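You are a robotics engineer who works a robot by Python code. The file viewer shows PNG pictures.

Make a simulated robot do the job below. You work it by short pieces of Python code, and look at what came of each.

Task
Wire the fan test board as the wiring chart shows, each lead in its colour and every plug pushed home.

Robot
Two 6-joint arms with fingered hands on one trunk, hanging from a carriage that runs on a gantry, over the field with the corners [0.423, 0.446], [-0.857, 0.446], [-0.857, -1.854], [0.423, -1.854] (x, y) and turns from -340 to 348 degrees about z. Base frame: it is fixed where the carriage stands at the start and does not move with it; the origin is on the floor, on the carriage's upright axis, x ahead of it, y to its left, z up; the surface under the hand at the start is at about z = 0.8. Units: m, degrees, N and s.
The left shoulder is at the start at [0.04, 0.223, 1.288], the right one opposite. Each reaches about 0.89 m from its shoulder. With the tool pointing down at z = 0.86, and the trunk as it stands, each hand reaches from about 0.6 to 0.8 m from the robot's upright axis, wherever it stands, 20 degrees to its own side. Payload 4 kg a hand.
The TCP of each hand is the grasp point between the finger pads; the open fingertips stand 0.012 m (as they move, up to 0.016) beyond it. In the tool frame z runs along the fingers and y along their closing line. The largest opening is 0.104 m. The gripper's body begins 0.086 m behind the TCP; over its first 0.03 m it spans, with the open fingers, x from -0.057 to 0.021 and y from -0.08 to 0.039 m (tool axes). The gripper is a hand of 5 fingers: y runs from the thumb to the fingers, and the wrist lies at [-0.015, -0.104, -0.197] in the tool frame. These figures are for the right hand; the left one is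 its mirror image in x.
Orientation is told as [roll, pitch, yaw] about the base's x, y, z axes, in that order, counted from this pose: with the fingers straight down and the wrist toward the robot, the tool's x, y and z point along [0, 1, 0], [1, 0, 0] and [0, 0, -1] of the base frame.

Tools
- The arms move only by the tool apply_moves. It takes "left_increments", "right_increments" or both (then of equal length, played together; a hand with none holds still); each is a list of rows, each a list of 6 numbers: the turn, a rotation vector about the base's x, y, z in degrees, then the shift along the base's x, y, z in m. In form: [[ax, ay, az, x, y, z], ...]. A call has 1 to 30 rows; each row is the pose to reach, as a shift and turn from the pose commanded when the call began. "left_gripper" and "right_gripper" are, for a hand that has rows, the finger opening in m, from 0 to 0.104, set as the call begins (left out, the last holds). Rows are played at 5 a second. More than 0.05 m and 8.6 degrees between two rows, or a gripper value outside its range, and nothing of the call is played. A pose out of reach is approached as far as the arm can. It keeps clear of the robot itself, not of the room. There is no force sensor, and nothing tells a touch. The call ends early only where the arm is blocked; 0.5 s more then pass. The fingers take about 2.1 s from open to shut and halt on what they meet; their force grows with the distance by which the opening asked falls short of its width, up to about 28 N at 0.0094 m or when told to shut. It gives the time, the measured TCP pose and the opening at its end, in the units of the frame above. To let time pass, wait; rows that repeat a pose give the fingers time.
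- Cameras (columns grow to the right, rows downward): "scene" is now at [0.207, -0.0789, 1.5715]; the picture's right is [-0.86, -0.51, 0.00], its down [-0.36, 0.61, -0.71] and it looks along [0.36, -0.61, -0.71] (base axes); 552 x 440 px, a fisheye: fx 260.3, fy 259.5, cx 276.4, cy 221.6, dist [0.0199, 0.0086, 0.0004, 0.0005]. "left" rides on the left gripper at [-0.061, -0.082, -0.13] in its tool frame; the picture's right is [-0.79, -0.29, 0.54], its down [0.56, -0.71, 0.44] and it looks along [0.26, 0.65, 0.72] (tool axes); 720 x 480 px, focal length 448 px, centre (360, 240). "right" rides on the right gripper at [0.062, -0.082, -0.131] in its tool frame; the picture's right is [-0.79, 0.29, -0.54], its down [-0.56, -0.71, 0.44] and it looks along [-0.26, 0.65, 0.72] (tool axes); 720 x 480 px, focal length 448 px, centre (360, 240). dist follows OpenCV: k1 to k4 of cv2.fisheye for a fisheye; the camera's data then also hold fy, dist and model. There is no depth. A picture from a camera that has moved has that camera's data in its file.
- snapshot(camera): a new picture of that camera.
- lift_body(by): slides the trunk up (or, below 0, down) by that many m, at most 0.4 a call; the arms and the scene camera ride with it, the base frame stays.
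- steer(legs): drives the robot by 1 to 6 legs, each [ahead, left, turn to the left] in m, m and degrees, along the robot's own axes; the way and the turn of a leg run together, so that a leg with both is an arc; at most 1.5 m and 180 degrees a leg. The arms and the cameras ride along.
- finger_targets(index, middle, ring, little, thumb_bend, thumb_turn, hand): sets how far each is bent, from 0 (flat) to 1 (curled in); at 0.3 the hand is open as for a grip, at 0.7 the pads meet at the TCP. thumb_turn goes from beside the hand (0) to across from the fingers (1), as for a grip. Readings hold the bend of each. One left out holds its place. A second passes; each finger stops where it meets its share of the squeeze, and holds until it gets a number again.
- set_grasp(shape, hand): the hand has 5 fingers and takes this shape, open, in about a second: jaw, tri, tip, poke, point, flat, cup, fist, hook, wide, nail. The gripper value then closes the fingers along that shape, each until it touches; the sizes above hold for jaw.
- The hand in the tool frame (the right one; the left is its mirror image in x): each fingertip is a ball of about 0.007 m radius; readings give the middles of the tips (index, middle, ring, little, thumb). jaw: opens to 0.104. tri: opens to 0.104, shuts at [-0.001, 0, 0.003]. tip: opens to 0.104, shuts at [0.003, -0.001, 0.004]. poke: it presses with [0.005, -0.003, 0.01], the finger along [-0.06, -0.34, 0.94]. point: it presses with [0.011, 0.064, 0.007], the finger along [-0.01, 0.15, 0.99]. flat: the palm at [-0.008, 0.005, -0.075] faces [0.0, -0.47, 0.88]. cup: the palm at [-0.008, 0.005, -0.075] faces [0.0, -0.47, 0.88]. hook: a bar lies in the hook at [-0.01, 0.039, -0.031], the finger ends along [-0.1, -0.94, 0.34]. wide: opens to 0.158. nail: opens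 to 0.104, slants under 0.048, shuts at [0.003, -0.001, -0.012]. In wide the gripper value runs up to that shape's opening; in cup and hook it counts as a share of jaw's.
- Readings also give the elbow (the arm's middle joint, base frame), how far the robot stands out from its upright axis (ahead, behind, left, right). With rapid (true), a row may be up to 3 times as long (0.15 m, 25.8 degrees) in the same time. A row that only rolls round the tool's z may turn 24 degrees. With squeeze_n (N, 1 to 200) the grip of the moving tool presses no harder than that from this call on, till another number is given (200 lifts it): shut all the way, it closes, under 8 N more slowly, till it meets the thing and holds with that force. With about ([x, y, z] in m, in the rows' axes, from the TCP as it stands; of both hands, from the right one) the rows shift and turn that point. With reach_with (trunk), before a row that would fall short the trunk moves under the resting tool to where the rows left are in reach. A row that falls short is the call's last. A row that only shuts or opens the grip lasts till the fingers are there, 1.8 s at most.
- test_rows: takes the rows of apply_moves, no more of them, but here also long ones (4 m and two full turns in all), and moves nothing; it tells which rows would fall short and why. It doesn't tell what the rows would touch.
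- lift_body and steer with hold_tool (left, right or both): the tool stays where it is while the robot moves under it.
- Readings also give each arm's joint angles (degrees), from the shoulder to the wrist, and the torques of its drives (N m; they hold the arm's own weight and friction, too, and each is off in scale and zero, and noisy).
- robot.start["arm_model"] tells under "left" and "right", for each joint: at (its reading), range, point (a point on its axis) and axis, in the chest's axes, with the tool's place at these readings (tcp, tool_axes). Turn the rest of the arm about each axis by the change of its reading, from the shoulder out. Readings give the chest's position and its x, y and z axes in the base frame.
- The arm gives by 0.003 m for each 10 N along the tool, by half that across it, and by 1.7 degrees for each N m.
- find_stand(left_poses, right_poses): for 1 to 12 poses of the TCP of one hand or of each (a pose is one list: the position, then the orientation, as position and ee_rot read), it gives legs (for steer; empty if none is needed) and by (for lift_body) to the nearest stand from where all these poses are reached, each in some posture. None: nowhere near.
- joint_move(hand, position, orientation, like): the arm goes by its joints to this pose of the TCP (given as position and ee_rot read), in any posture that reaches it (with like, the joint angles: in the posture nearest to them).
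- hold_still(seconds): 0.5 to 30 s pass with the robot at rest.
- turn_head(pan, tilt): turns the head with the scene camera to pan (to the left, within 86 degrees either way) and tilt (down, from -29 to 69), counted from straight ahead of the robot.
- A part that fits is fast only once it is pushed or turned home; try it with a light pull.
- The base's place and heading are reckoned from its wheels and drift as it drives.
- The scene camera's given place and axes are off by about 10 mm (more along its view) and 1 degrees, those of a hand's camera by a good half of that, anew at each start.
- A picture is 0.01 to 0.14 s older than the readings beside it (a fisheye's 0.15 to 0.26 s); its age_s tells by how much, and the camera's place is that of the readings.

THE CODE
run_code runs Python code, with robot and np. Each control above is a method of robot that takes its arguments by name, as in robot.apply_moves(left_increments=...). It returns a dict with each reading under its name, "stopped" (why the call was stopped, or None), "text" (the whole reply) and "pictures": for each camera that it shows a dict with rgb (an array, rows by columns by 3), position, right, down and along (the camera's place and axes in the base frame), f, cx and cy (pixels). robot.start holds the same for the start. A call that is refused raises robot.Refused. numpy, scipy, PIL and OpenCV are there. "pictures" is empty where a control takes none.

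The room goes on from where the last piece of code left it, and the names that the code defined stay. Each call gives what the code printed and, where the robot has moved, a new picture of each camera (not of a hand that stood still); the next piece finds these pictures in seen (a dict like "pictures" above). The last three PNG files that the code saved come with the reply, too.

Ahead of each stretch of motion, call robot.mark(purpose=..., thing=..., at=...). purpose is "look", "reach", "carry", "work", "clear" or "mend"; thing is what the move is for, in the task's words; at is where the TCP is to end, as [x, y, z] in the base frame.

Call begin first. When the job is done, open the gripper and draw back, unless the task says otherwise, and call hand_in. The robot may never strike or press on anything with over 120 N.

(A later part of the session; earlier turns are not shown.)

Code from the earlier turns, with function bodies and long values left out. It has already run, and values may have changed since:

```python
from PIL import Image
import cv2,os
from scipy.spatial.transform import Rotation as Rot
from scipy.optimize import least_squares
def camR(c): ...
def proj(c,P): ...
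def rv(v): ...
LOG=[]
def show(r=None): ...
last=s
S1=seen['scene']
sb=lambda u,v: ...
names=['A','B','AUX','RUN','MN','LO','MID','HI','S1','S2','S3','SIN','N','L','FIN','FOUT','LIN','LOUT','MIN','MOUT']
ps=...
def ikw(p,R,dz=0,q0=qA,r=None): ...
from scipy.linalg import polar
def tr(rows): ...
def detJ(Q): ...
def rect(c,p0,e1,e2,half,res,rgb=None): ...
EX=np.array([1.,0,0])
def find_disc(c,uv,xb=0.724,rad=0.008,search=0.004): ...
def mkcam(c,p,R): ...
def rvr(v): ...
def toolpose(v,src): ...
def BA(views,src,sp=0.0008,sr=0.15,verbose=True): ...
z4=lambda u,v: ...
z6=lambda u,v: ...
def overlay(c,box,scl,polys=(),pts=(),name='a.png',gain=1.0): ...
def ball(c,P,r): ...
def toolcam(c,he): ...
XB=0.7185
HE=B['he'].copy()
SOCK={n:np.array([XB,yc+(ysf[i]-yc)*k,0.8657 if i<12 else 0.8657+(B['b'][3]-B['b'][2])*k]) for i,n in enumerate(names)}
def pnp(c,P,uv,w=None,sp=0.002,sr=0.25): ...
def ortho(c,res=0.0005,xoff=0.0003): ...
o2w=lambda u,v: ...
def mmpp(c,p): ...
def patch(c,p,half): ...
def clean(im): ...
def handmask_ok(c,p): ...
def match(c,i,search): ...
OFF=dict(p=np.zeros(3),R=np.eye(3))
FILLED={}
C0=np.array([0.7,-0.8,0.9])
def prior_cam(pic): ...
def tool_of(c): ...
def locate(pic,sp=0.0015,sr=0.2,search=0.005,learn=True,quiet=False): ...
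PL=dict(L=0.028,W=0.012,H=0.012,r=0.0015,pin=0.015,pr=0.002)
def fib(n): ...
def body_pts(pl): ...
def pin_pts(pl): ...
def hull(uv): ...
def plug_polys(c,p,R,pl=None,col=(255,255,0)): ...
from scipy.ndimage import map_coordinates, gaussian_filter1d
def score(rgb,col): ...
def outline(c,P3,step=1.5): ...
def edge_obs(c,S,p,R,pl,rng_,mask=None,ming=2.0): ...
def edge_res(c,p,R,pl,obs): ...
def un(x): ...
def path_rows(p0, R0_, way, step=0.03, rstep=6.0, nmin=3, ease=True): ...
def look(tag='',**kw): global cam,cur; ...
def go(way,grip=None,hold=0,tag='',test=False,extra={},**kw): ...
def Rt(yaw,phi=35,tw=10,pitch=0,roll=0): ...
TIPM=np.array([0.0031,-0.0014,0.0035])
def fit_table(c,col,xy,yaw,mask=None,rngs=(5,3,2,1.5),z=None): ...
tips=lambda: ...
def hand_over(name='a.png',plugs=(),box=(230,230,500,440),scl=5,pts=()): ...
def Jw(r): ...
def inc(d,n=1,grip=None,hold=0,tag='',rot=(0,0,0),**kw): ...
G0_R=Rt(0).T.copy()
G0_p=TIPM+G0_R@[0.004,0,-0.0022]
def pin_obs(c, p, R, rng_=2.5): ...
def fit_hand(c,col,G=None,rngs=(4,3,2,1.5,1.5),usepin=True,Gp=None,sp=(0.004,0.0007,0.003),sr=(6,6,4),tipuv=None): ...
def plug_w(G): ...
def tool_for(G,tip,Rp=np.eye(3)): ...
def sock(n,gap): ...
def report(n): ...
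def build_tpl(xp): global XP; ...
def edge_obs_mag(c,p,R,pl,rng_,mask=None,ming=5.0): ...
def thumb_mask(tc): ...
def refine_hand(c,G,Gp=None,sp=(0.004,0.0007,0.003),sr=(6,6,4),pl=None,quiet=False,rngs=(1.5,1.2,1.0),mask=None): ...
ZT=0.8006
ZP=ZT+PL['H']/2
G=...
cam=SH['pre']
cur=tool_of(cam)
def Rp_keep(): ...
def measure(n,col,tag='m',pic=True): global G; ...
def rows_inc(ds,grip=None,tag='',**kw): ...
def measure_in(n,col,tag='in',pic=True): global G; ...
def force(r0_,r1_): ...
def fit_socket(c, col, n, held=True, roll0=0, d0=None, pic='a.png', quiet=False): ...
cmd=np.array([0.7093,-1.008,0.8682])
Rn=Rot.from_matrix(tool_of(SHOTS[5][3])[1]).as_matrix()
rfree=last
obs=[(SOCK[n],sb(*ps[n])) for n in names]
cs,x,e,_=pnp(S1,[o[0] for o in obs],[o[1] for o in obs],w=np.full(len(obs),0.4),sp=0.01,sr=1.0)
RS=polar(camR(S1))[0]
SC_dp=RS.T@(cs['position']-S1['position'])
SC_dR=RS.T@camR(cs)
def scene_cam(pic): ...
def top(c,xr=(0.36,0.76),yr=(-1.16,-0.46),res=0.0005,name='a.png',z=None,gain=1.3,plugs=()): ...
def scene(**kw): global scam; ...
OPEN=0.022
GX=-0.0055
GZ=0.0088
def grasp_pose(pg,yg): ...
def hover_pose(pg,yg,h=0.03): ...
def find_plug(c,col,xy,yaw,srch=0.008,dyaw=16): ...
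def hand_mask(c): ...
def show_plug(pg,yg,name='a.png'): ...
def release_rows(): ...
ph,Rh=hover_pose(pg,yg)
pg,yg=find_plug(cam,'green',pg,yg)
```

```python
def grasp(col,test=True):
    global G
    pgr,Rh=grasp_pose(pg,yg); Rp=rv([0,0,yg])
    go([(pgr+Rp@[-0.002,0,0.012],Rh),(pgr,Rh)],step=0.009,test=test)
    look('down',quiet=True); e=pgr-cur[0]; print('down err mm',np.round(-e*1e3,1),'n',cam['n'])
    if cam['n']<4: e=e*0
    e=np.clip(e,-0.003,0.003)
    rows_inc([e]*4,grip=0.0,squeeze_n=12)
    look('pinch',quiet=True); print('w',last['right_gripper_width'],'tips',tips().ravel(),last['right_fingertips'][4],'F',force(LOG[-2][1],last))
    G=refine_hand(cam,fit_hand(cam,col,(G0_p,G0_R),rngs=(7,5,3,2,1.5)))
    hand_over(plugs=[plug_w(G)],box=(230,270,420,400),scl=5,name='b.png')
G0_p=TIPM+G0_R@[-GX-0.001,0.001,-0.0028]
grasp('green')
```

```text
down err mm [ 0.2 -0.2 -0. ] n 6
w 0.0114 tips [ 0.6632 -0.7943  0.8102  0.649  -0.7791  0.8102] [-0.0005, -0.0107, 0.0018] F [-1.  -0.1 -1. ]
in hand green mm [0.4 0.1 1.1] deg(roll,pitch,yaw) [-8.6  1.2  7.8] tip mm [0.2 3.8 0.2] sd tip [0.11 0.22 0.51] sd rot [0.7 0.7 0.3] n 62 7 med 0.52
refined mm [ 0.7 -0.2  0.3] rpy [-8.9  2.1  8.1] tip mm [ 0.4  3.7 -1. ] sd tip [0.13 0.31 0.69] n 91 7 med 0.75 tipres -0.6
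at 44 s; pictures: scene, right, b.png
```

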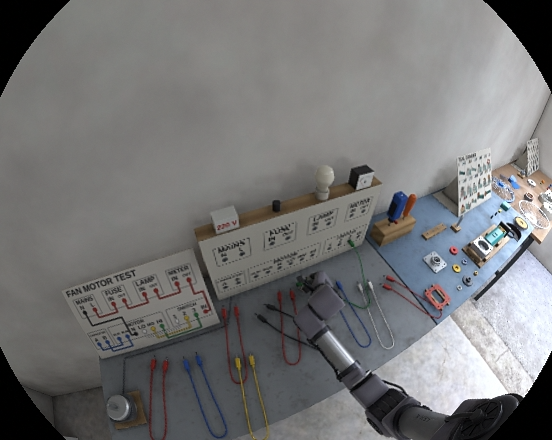

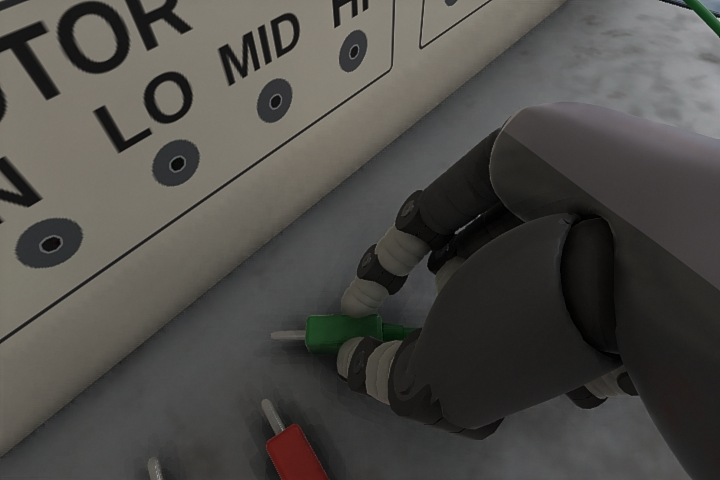

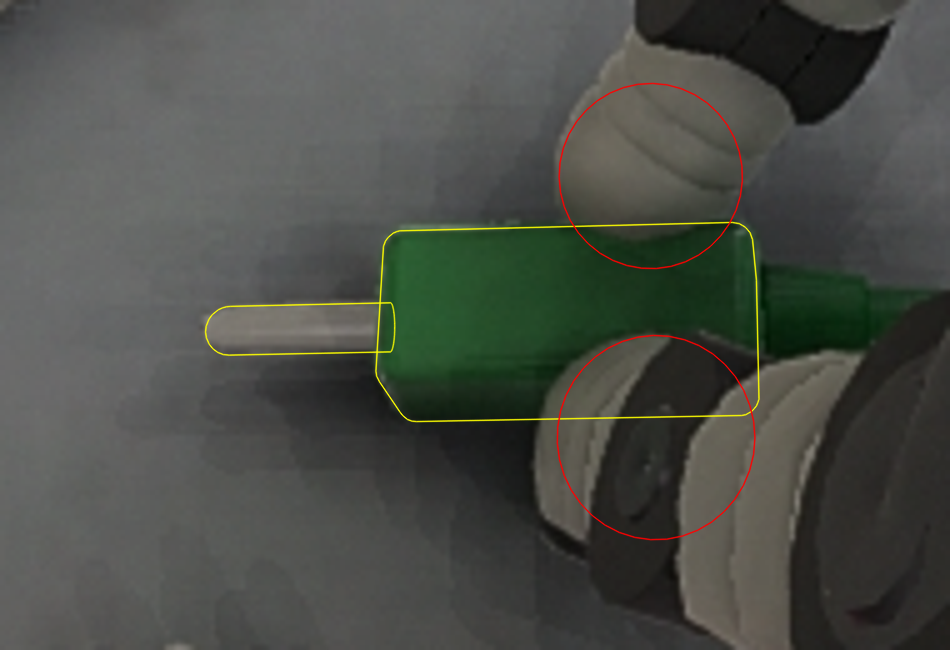

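```python
def Rp_keep(resyaw=0):
    Rtool=Rt(0); R=Rtool@G[1]; a=R[:,0]; b=rv([0,0,resyaw])@EX; ax=np.cross(a,b); s_=np.linalg.norm(ax)
    return rvr(ax/max(s_,1e-9)*np.arcsin(s_))@R
def inhand_yaw(): a=(Rt(0)@G[1])[:,0]; return np.degrees(np.arctan2(a[1],a[0]))
def carry(n,col,via=(),gap=0.009,label='',step=0.028):
    pf,Rf=tool_for(G,sock(n,gap),Rp_keep(np.clip(inhand_yaw()*0.4,0,4)))
    robot.mark(purpose='carry',thing='%s lead plug to %s'%(col,label or n),at=pf.tolist())
    up=(cur[0]+[-0.006,0,0.025],cur[1])
    go([up]+[(np.array(v),Rf) for v in via]+[(pf+[-0.015,0,0.002],Rf),(pf,Rf)],step=step,rstep=7,test=True,hold=1)
    print('w',last['right_gripper_width'],last['right_fingertips'][4],'q',last['right_joint angles'])
    return measure(n,col,'pre')
def measure(n,col,tag='m',pic=True,wide=True):
    global G
    look(tag); G=refine_hand(cam,fit_hand(cam,col,G,rngs=(7,5,3,2,1.5) if wide else (3,2,1.5))); e=report(n); print('camera to board %.1f mm'%((XB-cam['position'][0])*1e3))
    if pic: hand_over(plugs=[plug_w(G)],box=(220,270,420,400),scl=6,pts=[(proj(cam,sock(n,0)),(0,255,255))])
    return e
e=carry('HI','green',label='MOTOR HI')
```

```text
w 0.0114 [0.0001, -0.0117, 0.002] q [18.0, 7.8, 0.0, 79.9, -34.9, -80.8, 126.2]
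locate n=15/15 rms 0.05 shift mm [ 0.6 -0.3 -0.9] deg [-0.05 -0.01  0.15] sd [0.2 0.1 0.2] ['HI', 'S1', 'S2', 'SIN']
in hand green mm [ 1.5 -0.7 -0.5] deg(roll,pitch,yaw) [-4.3 -1.6  6.4] tip mm [1.3 2.4 0.2] sd tip [0.12 0.28 0.64] sd rot [0.7 0.9 0.4] n 65 7 med 0.51
refined mm [ 1.2 -0.1  0.9] rpy [-6.4  1.9  5.4] tip mm [ 1.1  2.5 -0.1] sd tip [0.07 0.25 0.56] n 104 7 med 0.40 tipres -3.3
tip - socket mm [-8.44 -0.33  1.01] plug rpy [-6.3 -0.4  0.7]
camera to board 58.7 mm
at 47 s; pictures: scene, right, a.png
```

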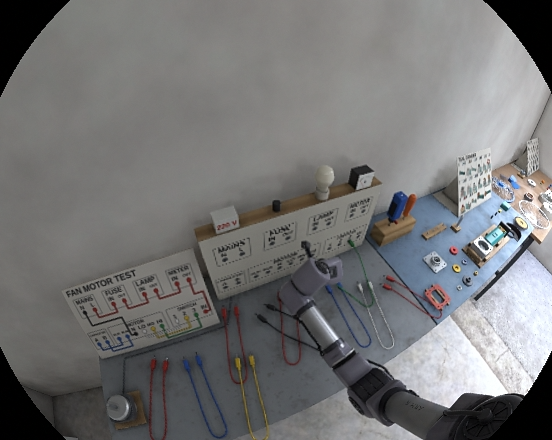

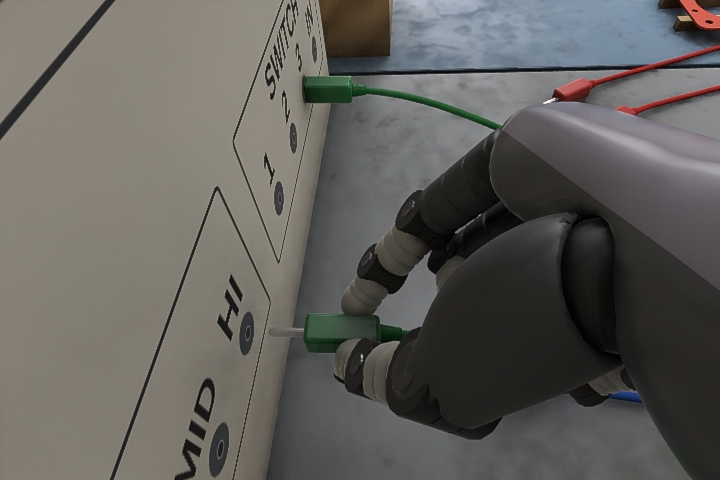

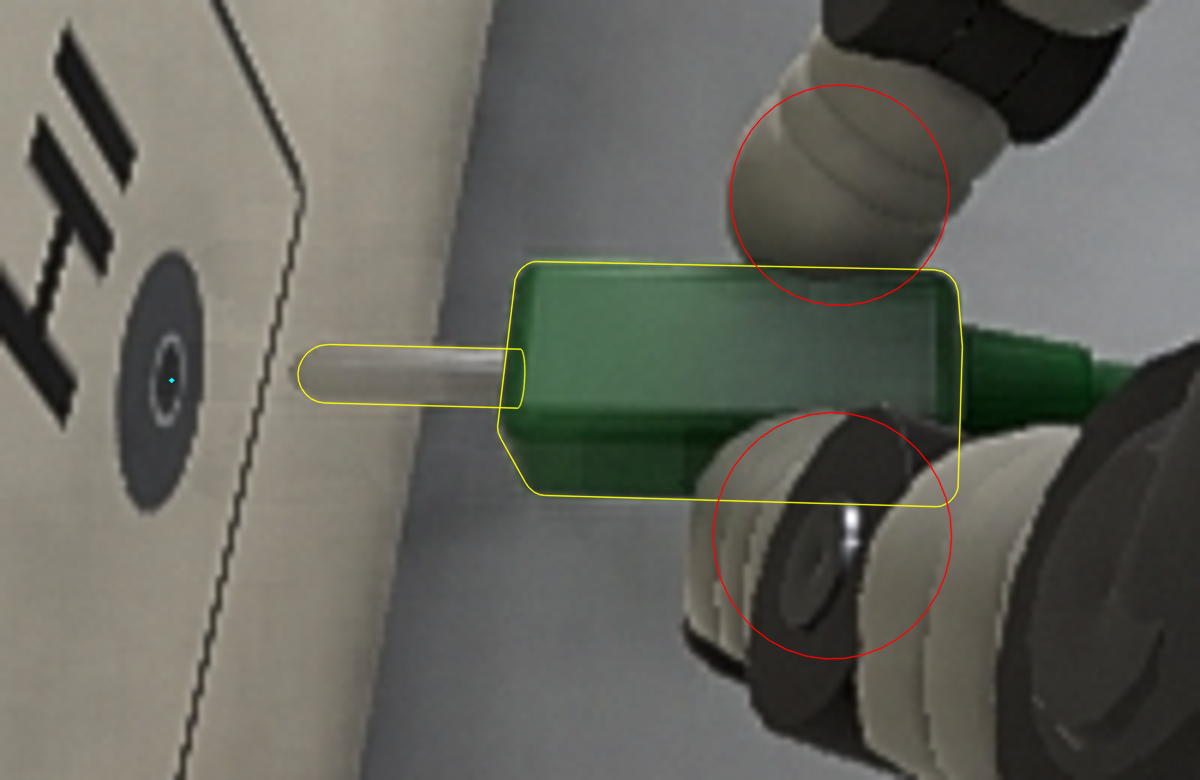

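```python
PL['pin']=0.0143; TIP=PL['L']/2+PL['pin']
def align(n,col,gap=0.0015):
    R=plug_w(G)[1]; a=R[:,0]; ang=np.degrees(np.arccos(a[0]))
    Rp=R
    if ang>2.5:
        ax=np.cross(a,EX); ax/=np.linalg.norm(ax); Rp=rv(ax*(ang-1.0))@R
    pf,Rf=tool_for(G,sock(n,gap),Rp)
    robot.mark(purpose='work',thing='%s plug into its socket %s'%(col,LABEL[n]),at=(pf+[0.012,0,0]).tolist())
    go([(pf,Rf)],step=0.004,hold=0)
    return measure(n,col,wide=False)
LABEL=dict(zip(names,['CAPACITOR A','CAPACITOR B','MOTOR AUX','MOTOR RUN','MOTOR N','MOTOR LO','MOTOR MID','MOTOR HI','SWITCH 1','SWITCH 2','SWITCH 3','SWITCH IN','MAINS N','MAINS L','FUSE IN','FUSE OUT','LAMP IN','LAMP OUT','METER IN','METER OUT']))
def push1(n,col,e,depth=0.0145):
    global rfree,cmd,Rn,xs
    rfree=last; Rn=cur[1].copy(); dy,dz=-e[1],-e[2]; x0=-e[0]
    ds=[[min(x0,0.0005),dy,dz],[x0+0.001,dy,dz],[x0+0.004,dy+0.0003,dz],[x0+0.0075,dy+0.001,dz],[x0+0.011,dy+0.0015,dz],[x0+depth,dy+0.002,dz]]
    cmd=cur[0]+ds[-1]; roll=Rot.from_matrix(plug_w(G)[1]).as_euler('xyz',degrees=True)[0]
    rows_inc(ds); print('F',force(rfree,last),'thumb',last['right_fingertips'][4])
    look('in',quiet=True); xs=fit_socket(cam,col,n,roll0=roll); print('n',cam['n'],'camera to board %.1f mm'%((XB-cam['position'][0])*1e3)); return xs
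e=align('HI','green')
if np.hypot(e[1],e[2])<0.002: push1('HI','green',e)
```

```text
locate n=12/12 rms 0.06 shift mm [ 1.5 -1.8 -1.2] deg [0.03 0.03 0.09] sd [0.22 0.16 0.23] ['S1', 'S2']
in hand green mm [ 1.5 -0.8 -0.6] deg(roll,pitch,yaw) [-4.3 -1.4  6.5] tip mm [ 1.3  2.4 -0. ] sd tip [0.12 0.28 0.64] sd rot [0.7 0.9 0.4] n 66 7 med 0.47
refined mm [ 1.2 -0.   1.1] rpy [-5.9  1.8  5.1] tip mm [1.1 2.4 0.1] sd tip [0.07 0.19 0.42] n 104 7 med 0.38 tipres -0.1
tip - socket mm [-1.27 -0.02 -0.  ] plug rpy [-5.8 -0.4  0.4]
camera to board 51.8 mm
F [ 6.7  1.8 -0.7] thumb [0.0004, -0.0098, 0.0018]
socket HI green gap mm 6.13 rpy [-7.1 -2.4  0.2] n 102
n 8 camera to board 40.0 mm
at 49 s; pictures: scene, right, a.png
```

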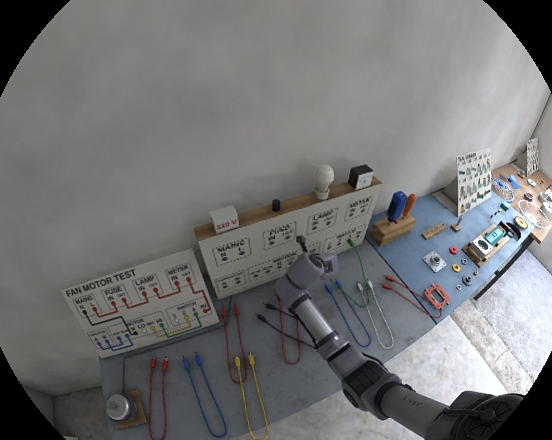

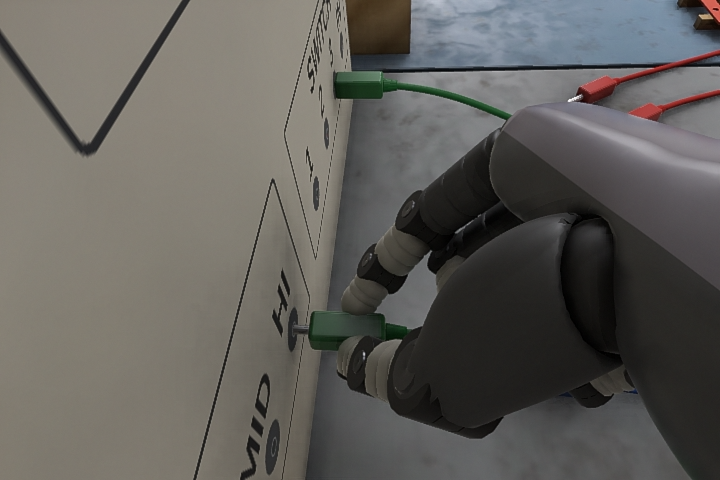

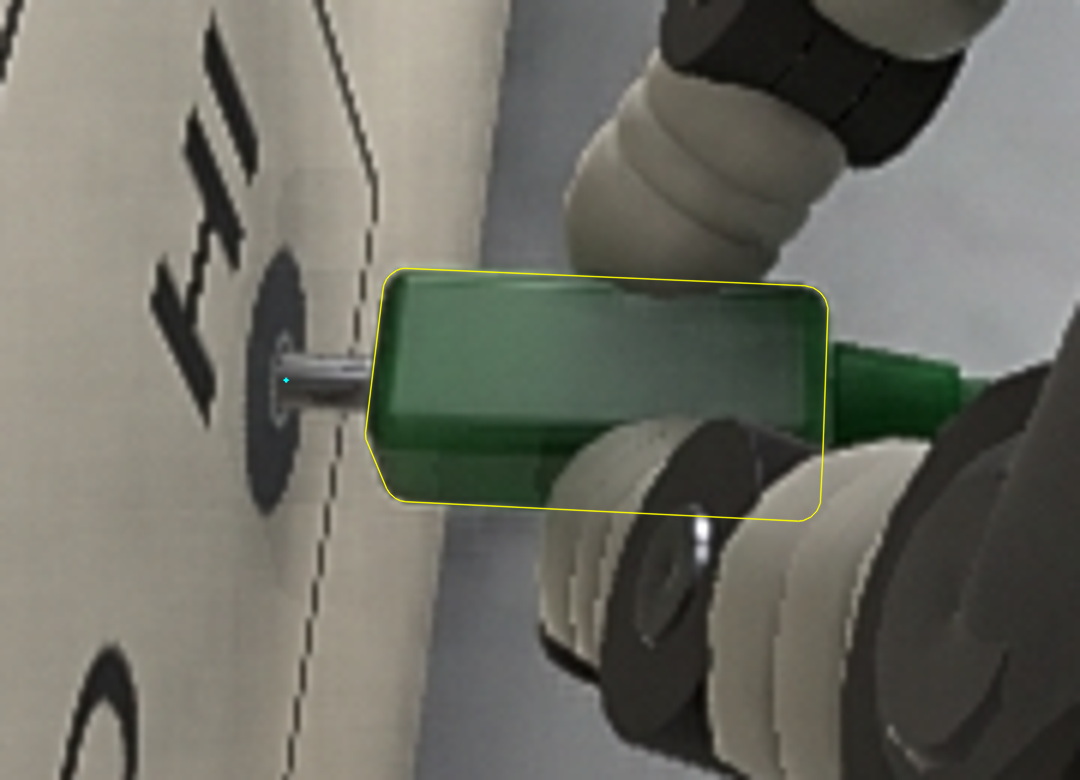

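```python
ds=[[0.003,0.0003,0.0005],[0.006,0.0006,0.0007],[0.009,0.001,0.0007],[0.011,0.0012,0.0007]]; cmd=cmd+ds[-1]
rows_inc(ds); print('F',force(rfree,last),'thumb',last['right_fingertips'][4])
look('in',quiet=True); xs=fit_socket(cam,'green','HI',roll0=-7); print('n',cam['n'],'camera to board %.1f mm'%((XB-cam['position'][0])*1e3),cur[0],cmd)
```

```text
F [11.8  2.5 -2.4] thumb [-0.0019, -0.0099, 0.0015]
socket HI green gap mm -0.34 rpy [-8.3 -2.6  1. ] n 103
n 5 camera to board 30.8 mm [ 0.6979 -0.8543  0.8679] [ 0.7048 -0.8524  0.8684]
at 51 s; pictures: scene, right, a.png
```

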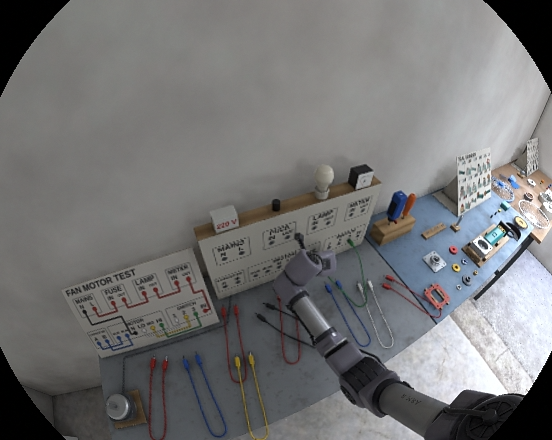

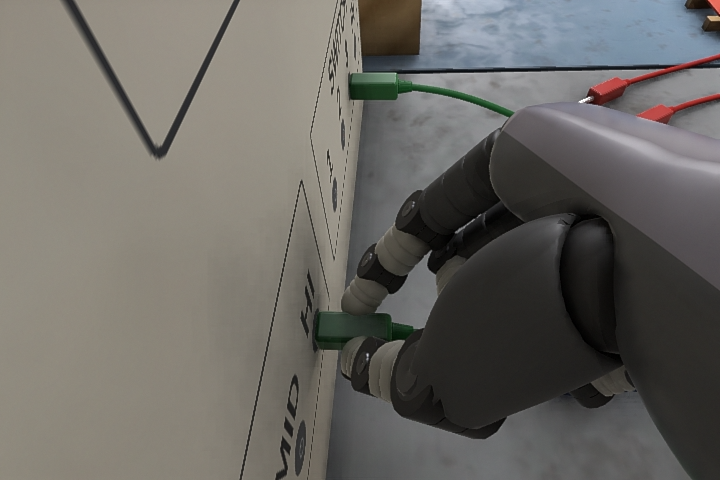

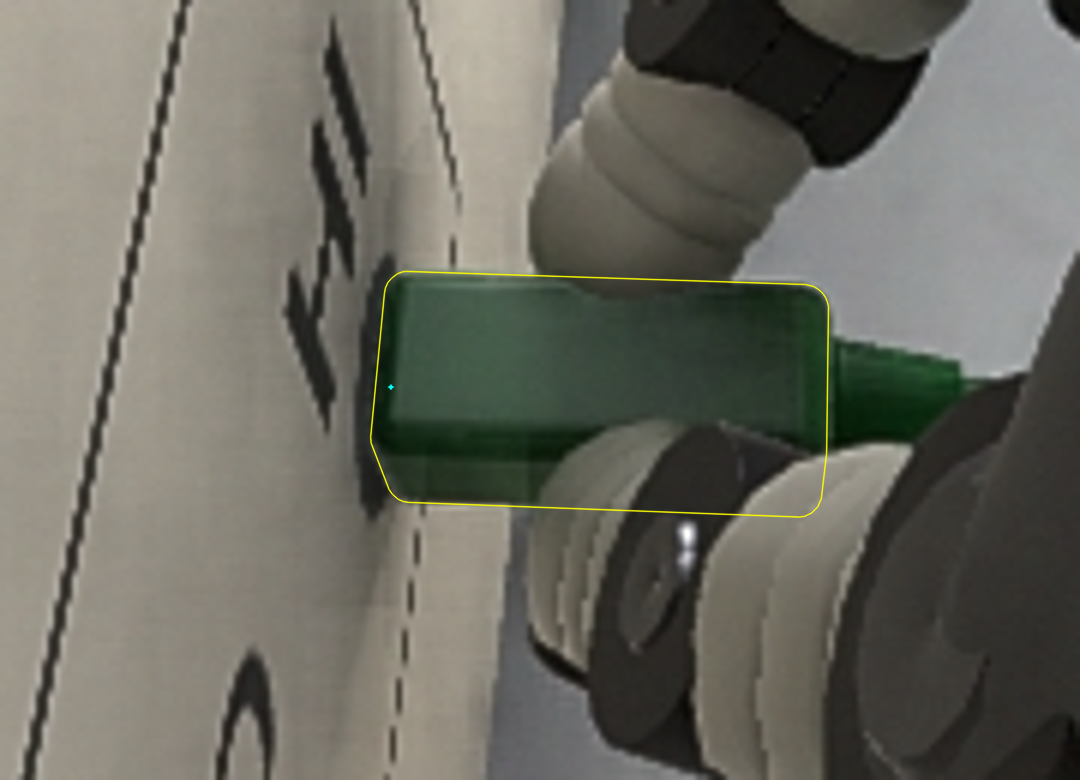

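```python
def pull(n,col,extra=0.0045):
    global cmd
    d=cur[0]-cmd; d=np.array([d[0]-extra,d[1]*0.8,0]); robot.mark(purpose='work',thing='light pull on the %s plug in %s'%(col,LABEL[n]),at=(cmd+d).tolist())
    rows_inc([d*0.5,d,d]); cmd=cmd+d; F=force(rfree,last)
    look('pull',quiet=True); x=fit_socket(cam,col,n,roll0=xs[1],d0=0.0,pic='b.png'); print('pull F',F); return x
def release(n,col,grip=None):
    FILLED[n]=col
    robot.mark(purpose='clear',thing='%s plug in %s'%(col,LABEL[n]),at=(cur[0]+[-0.022,0,0.03]).tolist())
    rows_inc([[0.002,0,0],[0.002,0,0.001],[-0.004,0,0.012],[-0.022,0,0.03]],grip=grip or OPEN)
    look('rel',quiet=True); return fit_socket(cam,col,n,held=False,roll0=xs[1],pic='c.png')
x=pull('HI','green')
if x[0]<0.0006: release('HI','green')
for pg_,yg_ in (([0.6383,-0.7396,ZP],-14),([0.6524,-0.7007,ZP],-20)):
    ph,Rh=hover_pose(pg_,yg_); pgr,_=grasp_pose(pg_,yg_)
    print(ikw(pgr,Rh)); tr(path_rows(*cur,[(ph,Rh),(pgr,Rh)]))
```

```text
socket HI green gap mm -0.43 rpy [-6.2 -4.6 -0.4] n 101
pull F [-4.1  1.6  1.5]
socket HI green gap mm -0.51 rpy [-6.  -5.3  0.6] n 131
(array([ 18.,  -9.,   0.,  69., -53., -84., 142.]), 0.0, 14)
every row is in reach
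(array([ 25., -12.,   0.,  58., -56., -88., 152.]), 0.0, 11)
right hand would fall short: row 7, 8 (row 7: the arm would meet the robot's body; short by 0.016 m and 1.0 degrees; another posture of the arm reaches the last pose; with reach_with the robot looks for a place from which the rows are in reach)
at 53 s; pictures: scene, right, b.png, c.png
```

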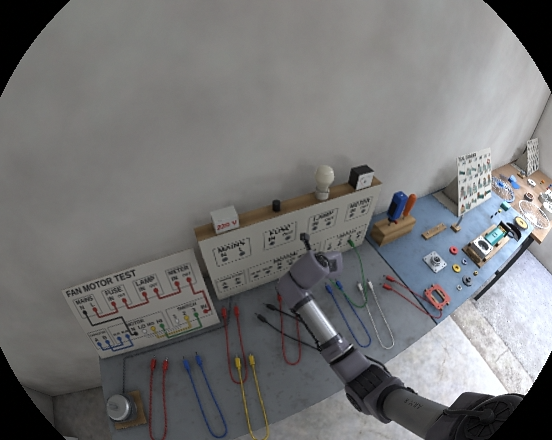

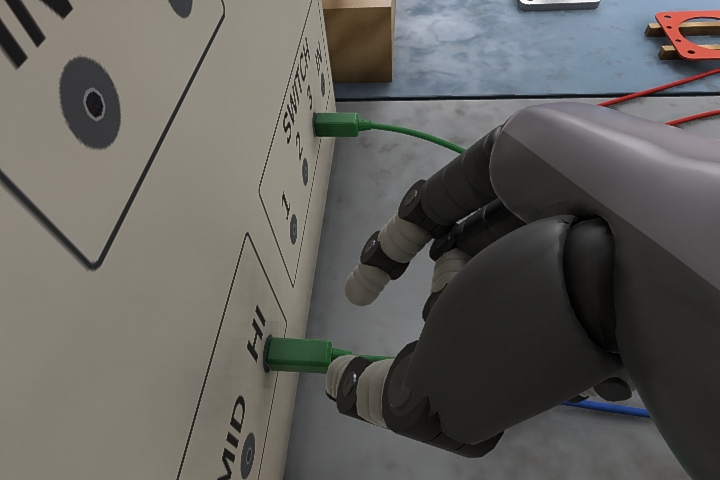

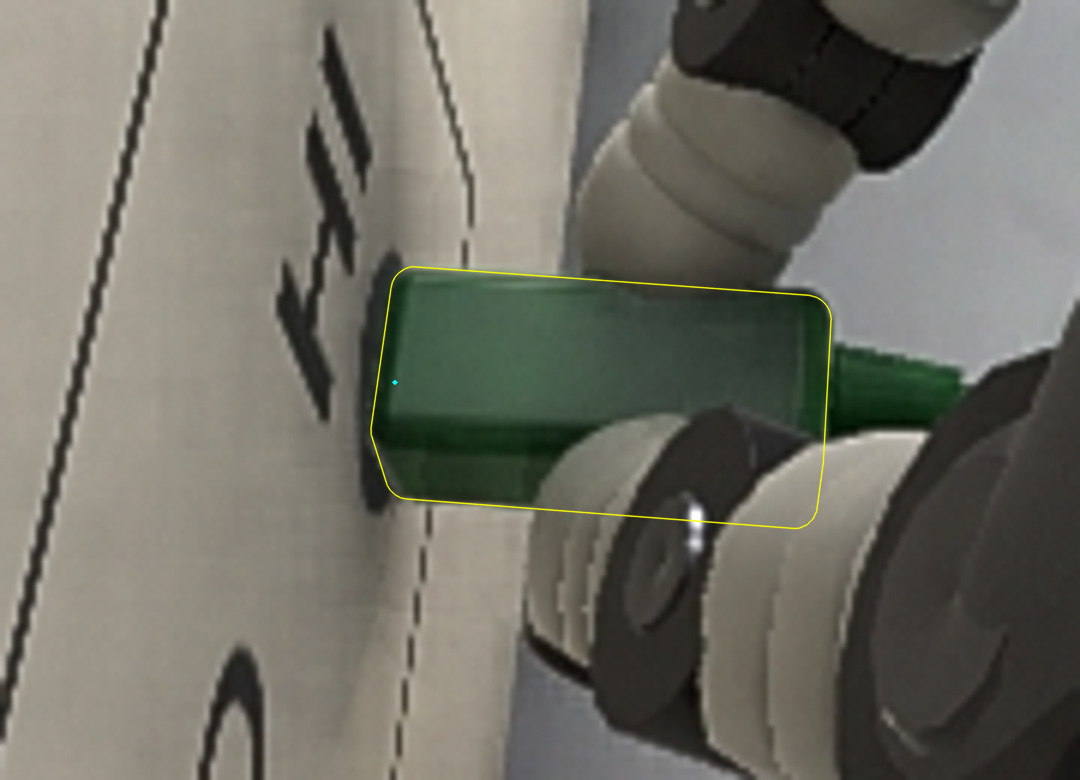

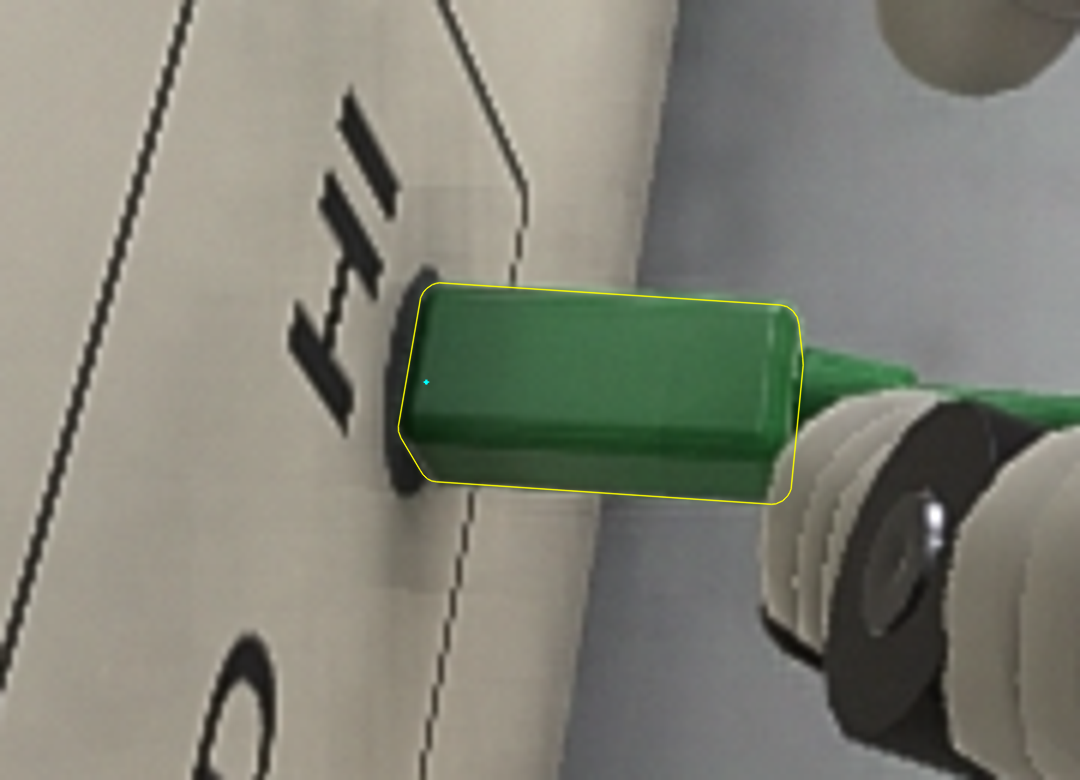

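```python
OFF['p']=np.array([0.0011,-0.0013,-0.0012]); OFF['R']=rv([0,0,0.1])
def reach(col,xy,yaw,via=(),step=0.03,h=0.03,srch=0.008):
    global pg,yg
    pg=np.array([xy[0],xy[1],ZP]); yg=yaw; ph,Rh=hover_pose(pg,yg,h)
    robot.mark(purpose='reach',thing=col+' lead plug',at=grasp_pose(pg,yg)[0].tolist())
    go([(np.array(v[:3]),Rt(v[3])) for v in via]+[(ph,Rh)],step=step,rstep=7,test=True,grip=OPEN); print('q',last['right_joint angles'])
    look('hover'); pg,yg=find_plug(cam,col,pg,yg,srch); show_plug(pg,yg)
reach('red',[0.6383,-0.7396],-14,via=[(0.635,-0.775,0.88,-10)])
```

```text
q [16.6, -10.2, 0.0, 76.6, -54.1, -88.5, 137.0]
locate n=6/6 rms 0.04 shift mm [ 0.9 -0.2 -0.3] deg [ 0.04 -0.03 -0.01] sd [0.4  0.11 0.39] ['MN', 'LO', 'MID', 'S1']
plug red [  0.6381  -0.7398 -15.2796] n 110 med 0.22
at 55 s; pictures: scene, right, a.png
```

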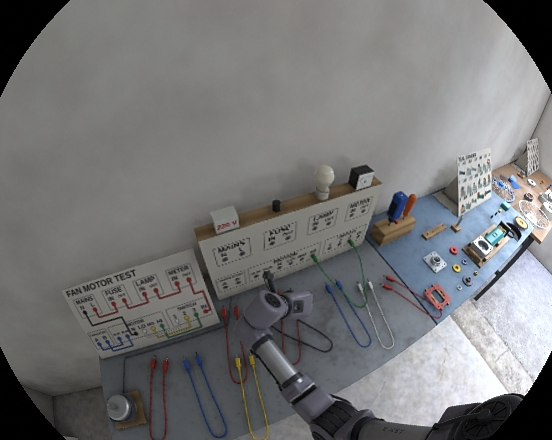

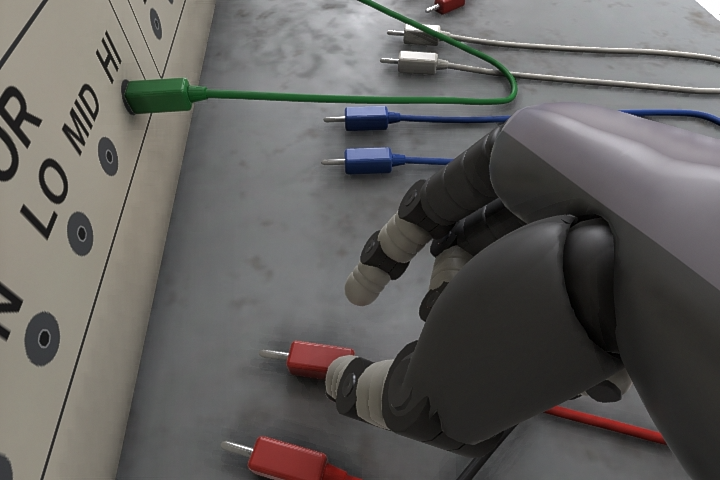

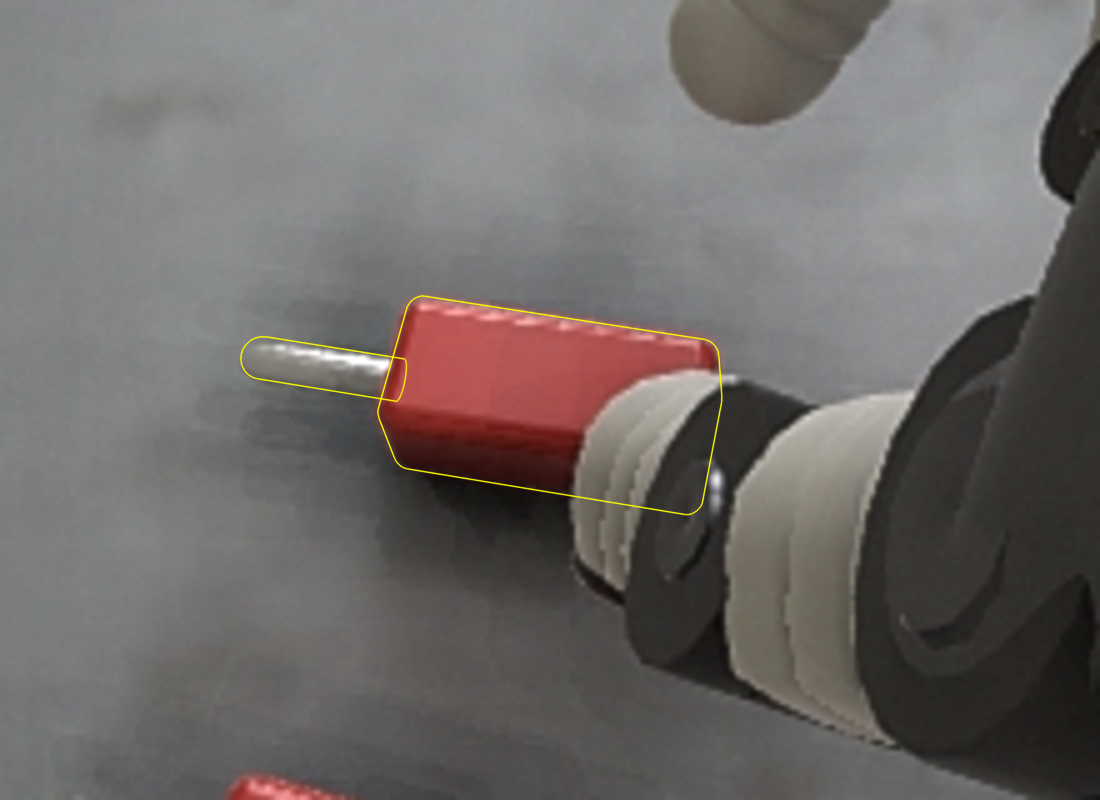

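```python
grasp('red')
ok=0.004<last['right_gripper_width']<0.016 and abs(inhand_yaw())<14
if ok: e=carry('SIN','red',via=[(0.635,-0.81,0.90),(0.645,-1.01,0.905)],label='SWITCH IN')
```

```text
down err mm [-1.7 -1.1 -0.1] n 2
w 0.008 tips [ 0.63   -0.749   0.8106  0.6312 -0.7276  0.8099] [-0.0014, -0.0119, 0.0016] F [-1.5  1.  -0.4]
in hand red mm [ 1.5 -0.3  1. ] deg(roll,pitch,yaw) [-29.5  -3.4   3.2] tip mm [1.4 1.6 2.2] sd tip [0.37 0.91 3.24] sd rot [1.1 5.3 1. ] n 36 7 med 0.60
refined mm [ 1.5 -0.5  1.4] rpy [-24.8  -2.4   3.6] tip mm [1.4 1.5 2.1] sd tip [0.32 0.9  3.19] n 52 7 med 0.49 tipres 2.0
w 0.0076 [0.0007, -0.0122, 0.0028] q [17.7, 32.2, 0.0, 69.4, -9.3, -70.5, 119.7]
locate n=5/5 rms 0.15 shift mm [-1.6  0.6  0.1] deg [0.12 0.02 0.  ] sd [0.37 0.34 0.37] ['SIN']
in hand red mm [2.8 0.2 0.2] deg(roll,pitch,yaw) [-2.9 -3.4  0.5] tip mm [2.8 0.5 1.8] sd tip [0.11 0.19 0.43] sd rot [0.6 0.6 0.3] n 70 7 med 0.34
refined mm [2.8 0.3 0.6] rpy [-2.4 -1.3 -0.3] tip mm [2.7 0.2 1.3] sd tip [0.07 0.22 0.47] n 109 7 med 0.46 tipres -1.3
tip - socket mm [-8.46 -0.1  -1.47] plug rpy [-2.5  0.4 -2.7]
camera to board 51.9 mm
at 63 s; pictures: scene, right, b.png, a.png
```

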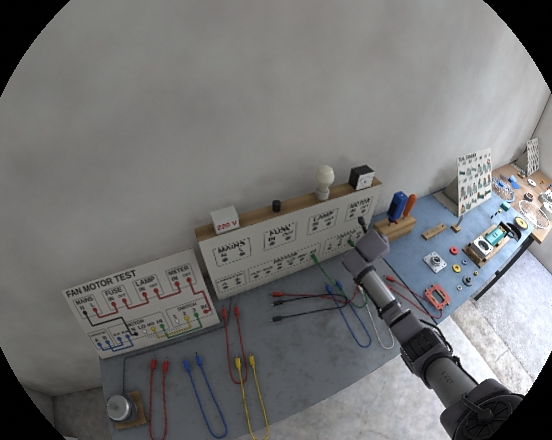

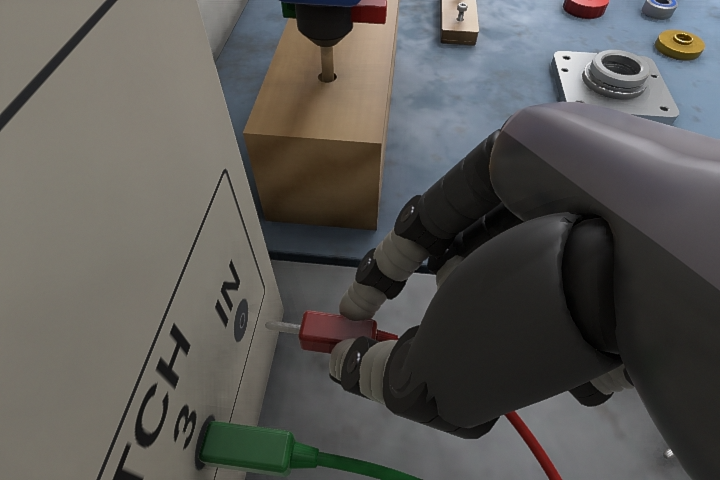

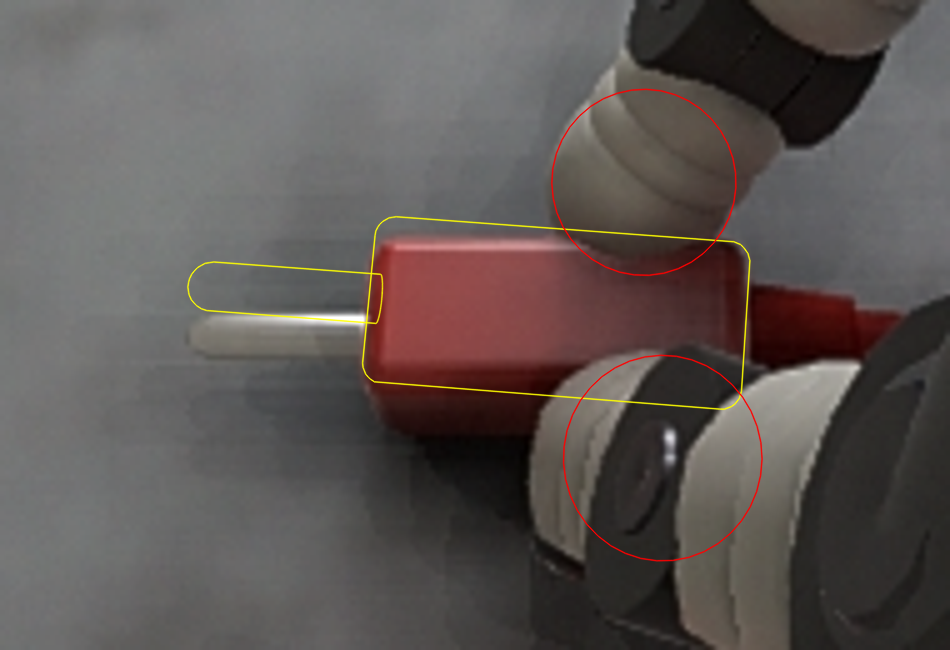

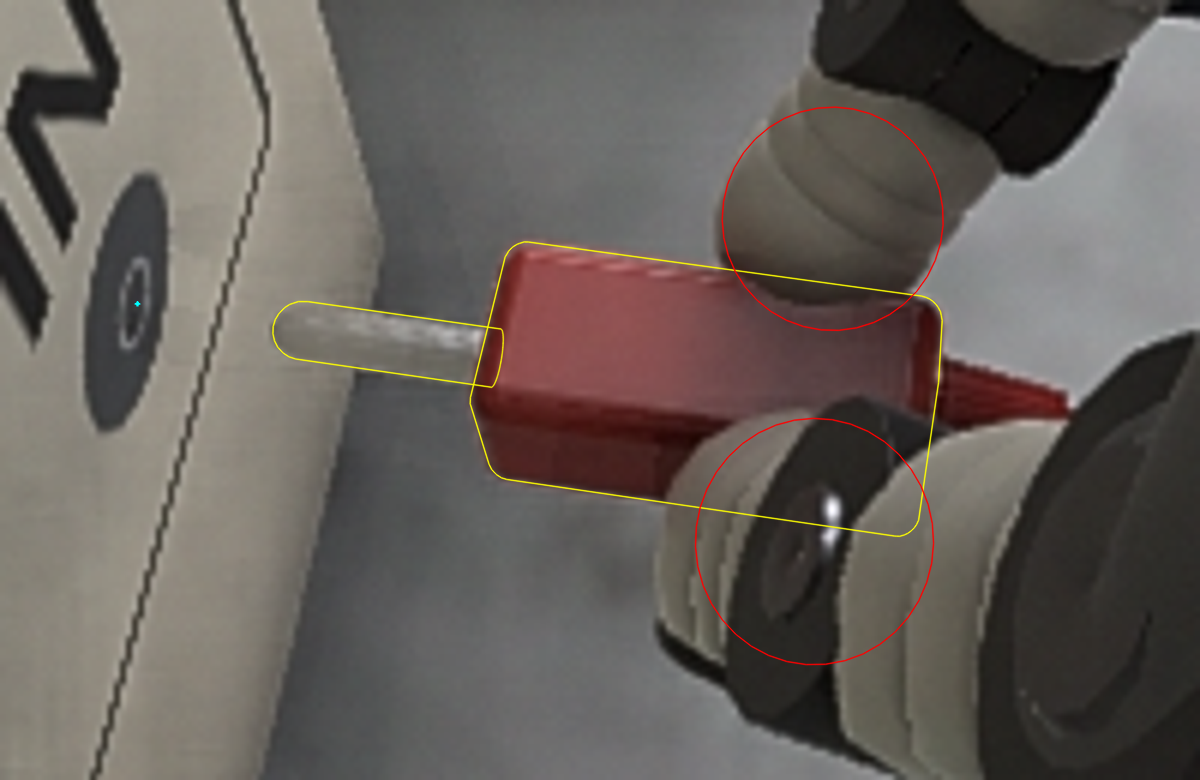

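```python
def push(n,col,e,depth=0.0255):
    global rfree,cmd,Rn,xs
    rfree=last; Rn=cur[1].copy(); dy,dz=-e[1],-e[2]; x0=-e[0]
    ds=[[min(x0,0.0005),dy,dz],[x0+0.001,dy,dz]]+[[x0+d,dy+0.0032*d/0.0255,dz+0.0007*d/0.0255] for d in np.linspace(0.004,depth,7)]
    cmd=cur[0]+ds[-1]; roll=Rot.from_matrix(plug_w(G)[1]).as_euler('xyz',degrees=True)[0]
    rows_inc(ds); print('F',force(rfree,last),'thumb',last['right_fingertips'][4])
    look('in',quiet=True); xs=fit_socket(cam,col,n,roll0=roll-3); print('n',cam['n'],'camera to board %.1f mm'%((XB-cam['position'][0])*1e3),'lag',np.round((cmd-cur[0])*1e3,1)); return xs
e=align('SIN','red')
if np.hypot(e[1],e[2])<0.0022: push('SIN','red',e)
```

```text
locate n=4/4 rms 0.18 shift mm [-1.  -1.2  1.4] deg [-0.11  0.04 -0.04] sd [0.39 0.37 0.4 ] ['SIN']
in hand red mm [2.  0.8 0.4] deg(roll,pitch,yaw) [-5.5 -3.7  5. ] tip mm [1.9 3.3 2. ] sd tip [0.1  0.23 0.55] sd rot [0.6 0.8 0.3] n 67 7 med 0.31
refined mm [2.  0.8 0.4] rpy [-6.3 -0.5  3.7] tip mm [1.9 2.6 0.5] sd tip [0.08 0.21 0.48] n 103 7 med 0.42 tipres -0.3
tip - socket mm [-1.85  0.73 -0.44] plug rpy [-6.3  1.3  2.8]
camera to board 46.6 mm
F [13.1  1.5 -1.7] thumb [-0.0007, -0.0114, 0.0021]
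socket SIN red gap mm -0.34 rpy [-5.3 -1.8  2.6] n 96
n 2 camera to board 25.7 mm lag [7.8 1.4 1.6]
at 66 s; pictures: scene, right, a.png
```

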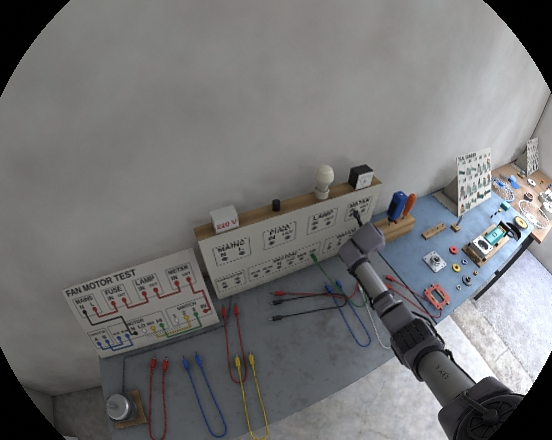

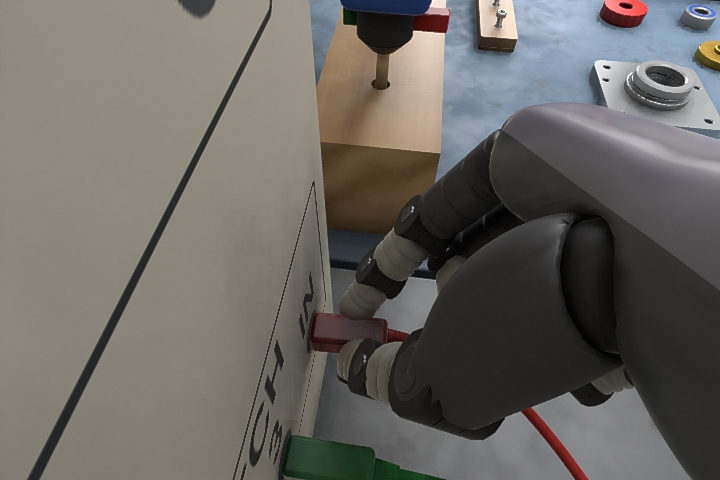

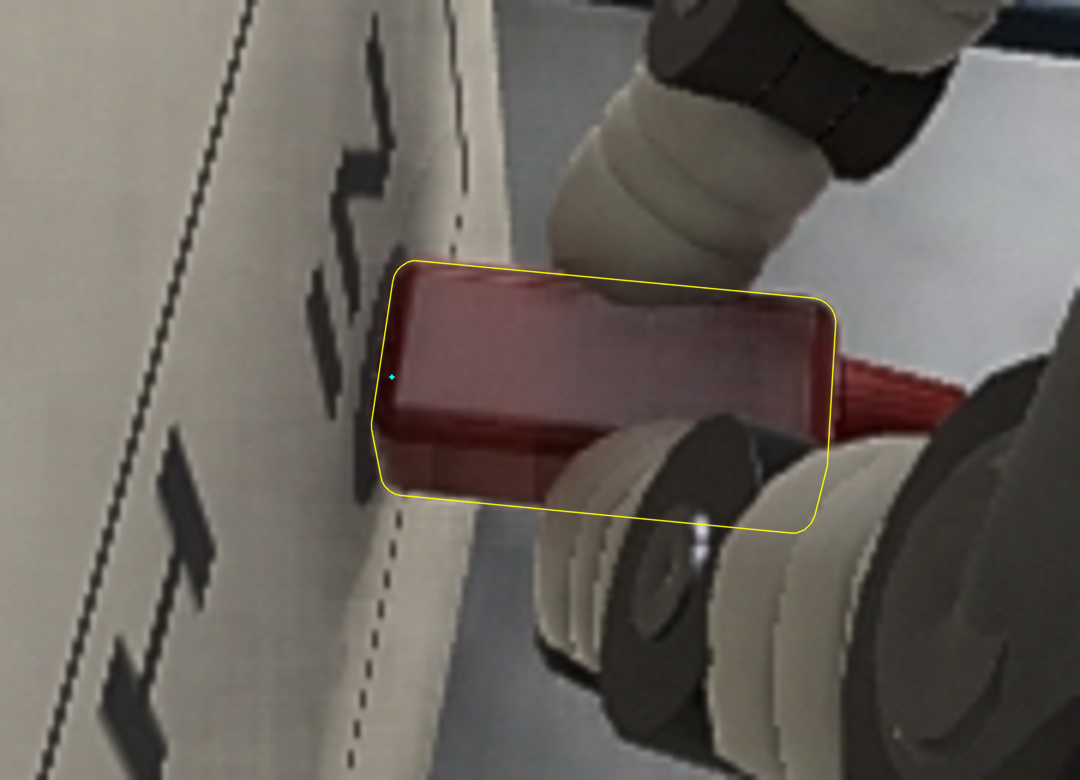

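```python
x=pull('SIN','red')
if x[0]<0.0006: release('SIN','red')
scene();
```

```text
socket SIN red gap mm -0.37 rpy [-4.1 -1.7 -0.5] n 105
pull F [-4.7  1.1  2.7]
socket SIN red gap mm -0.13 rpy [-2.6 -0.  -0.4] n 148
at 68 s; pictures: scene, right, b.png, c.png, a.png
```

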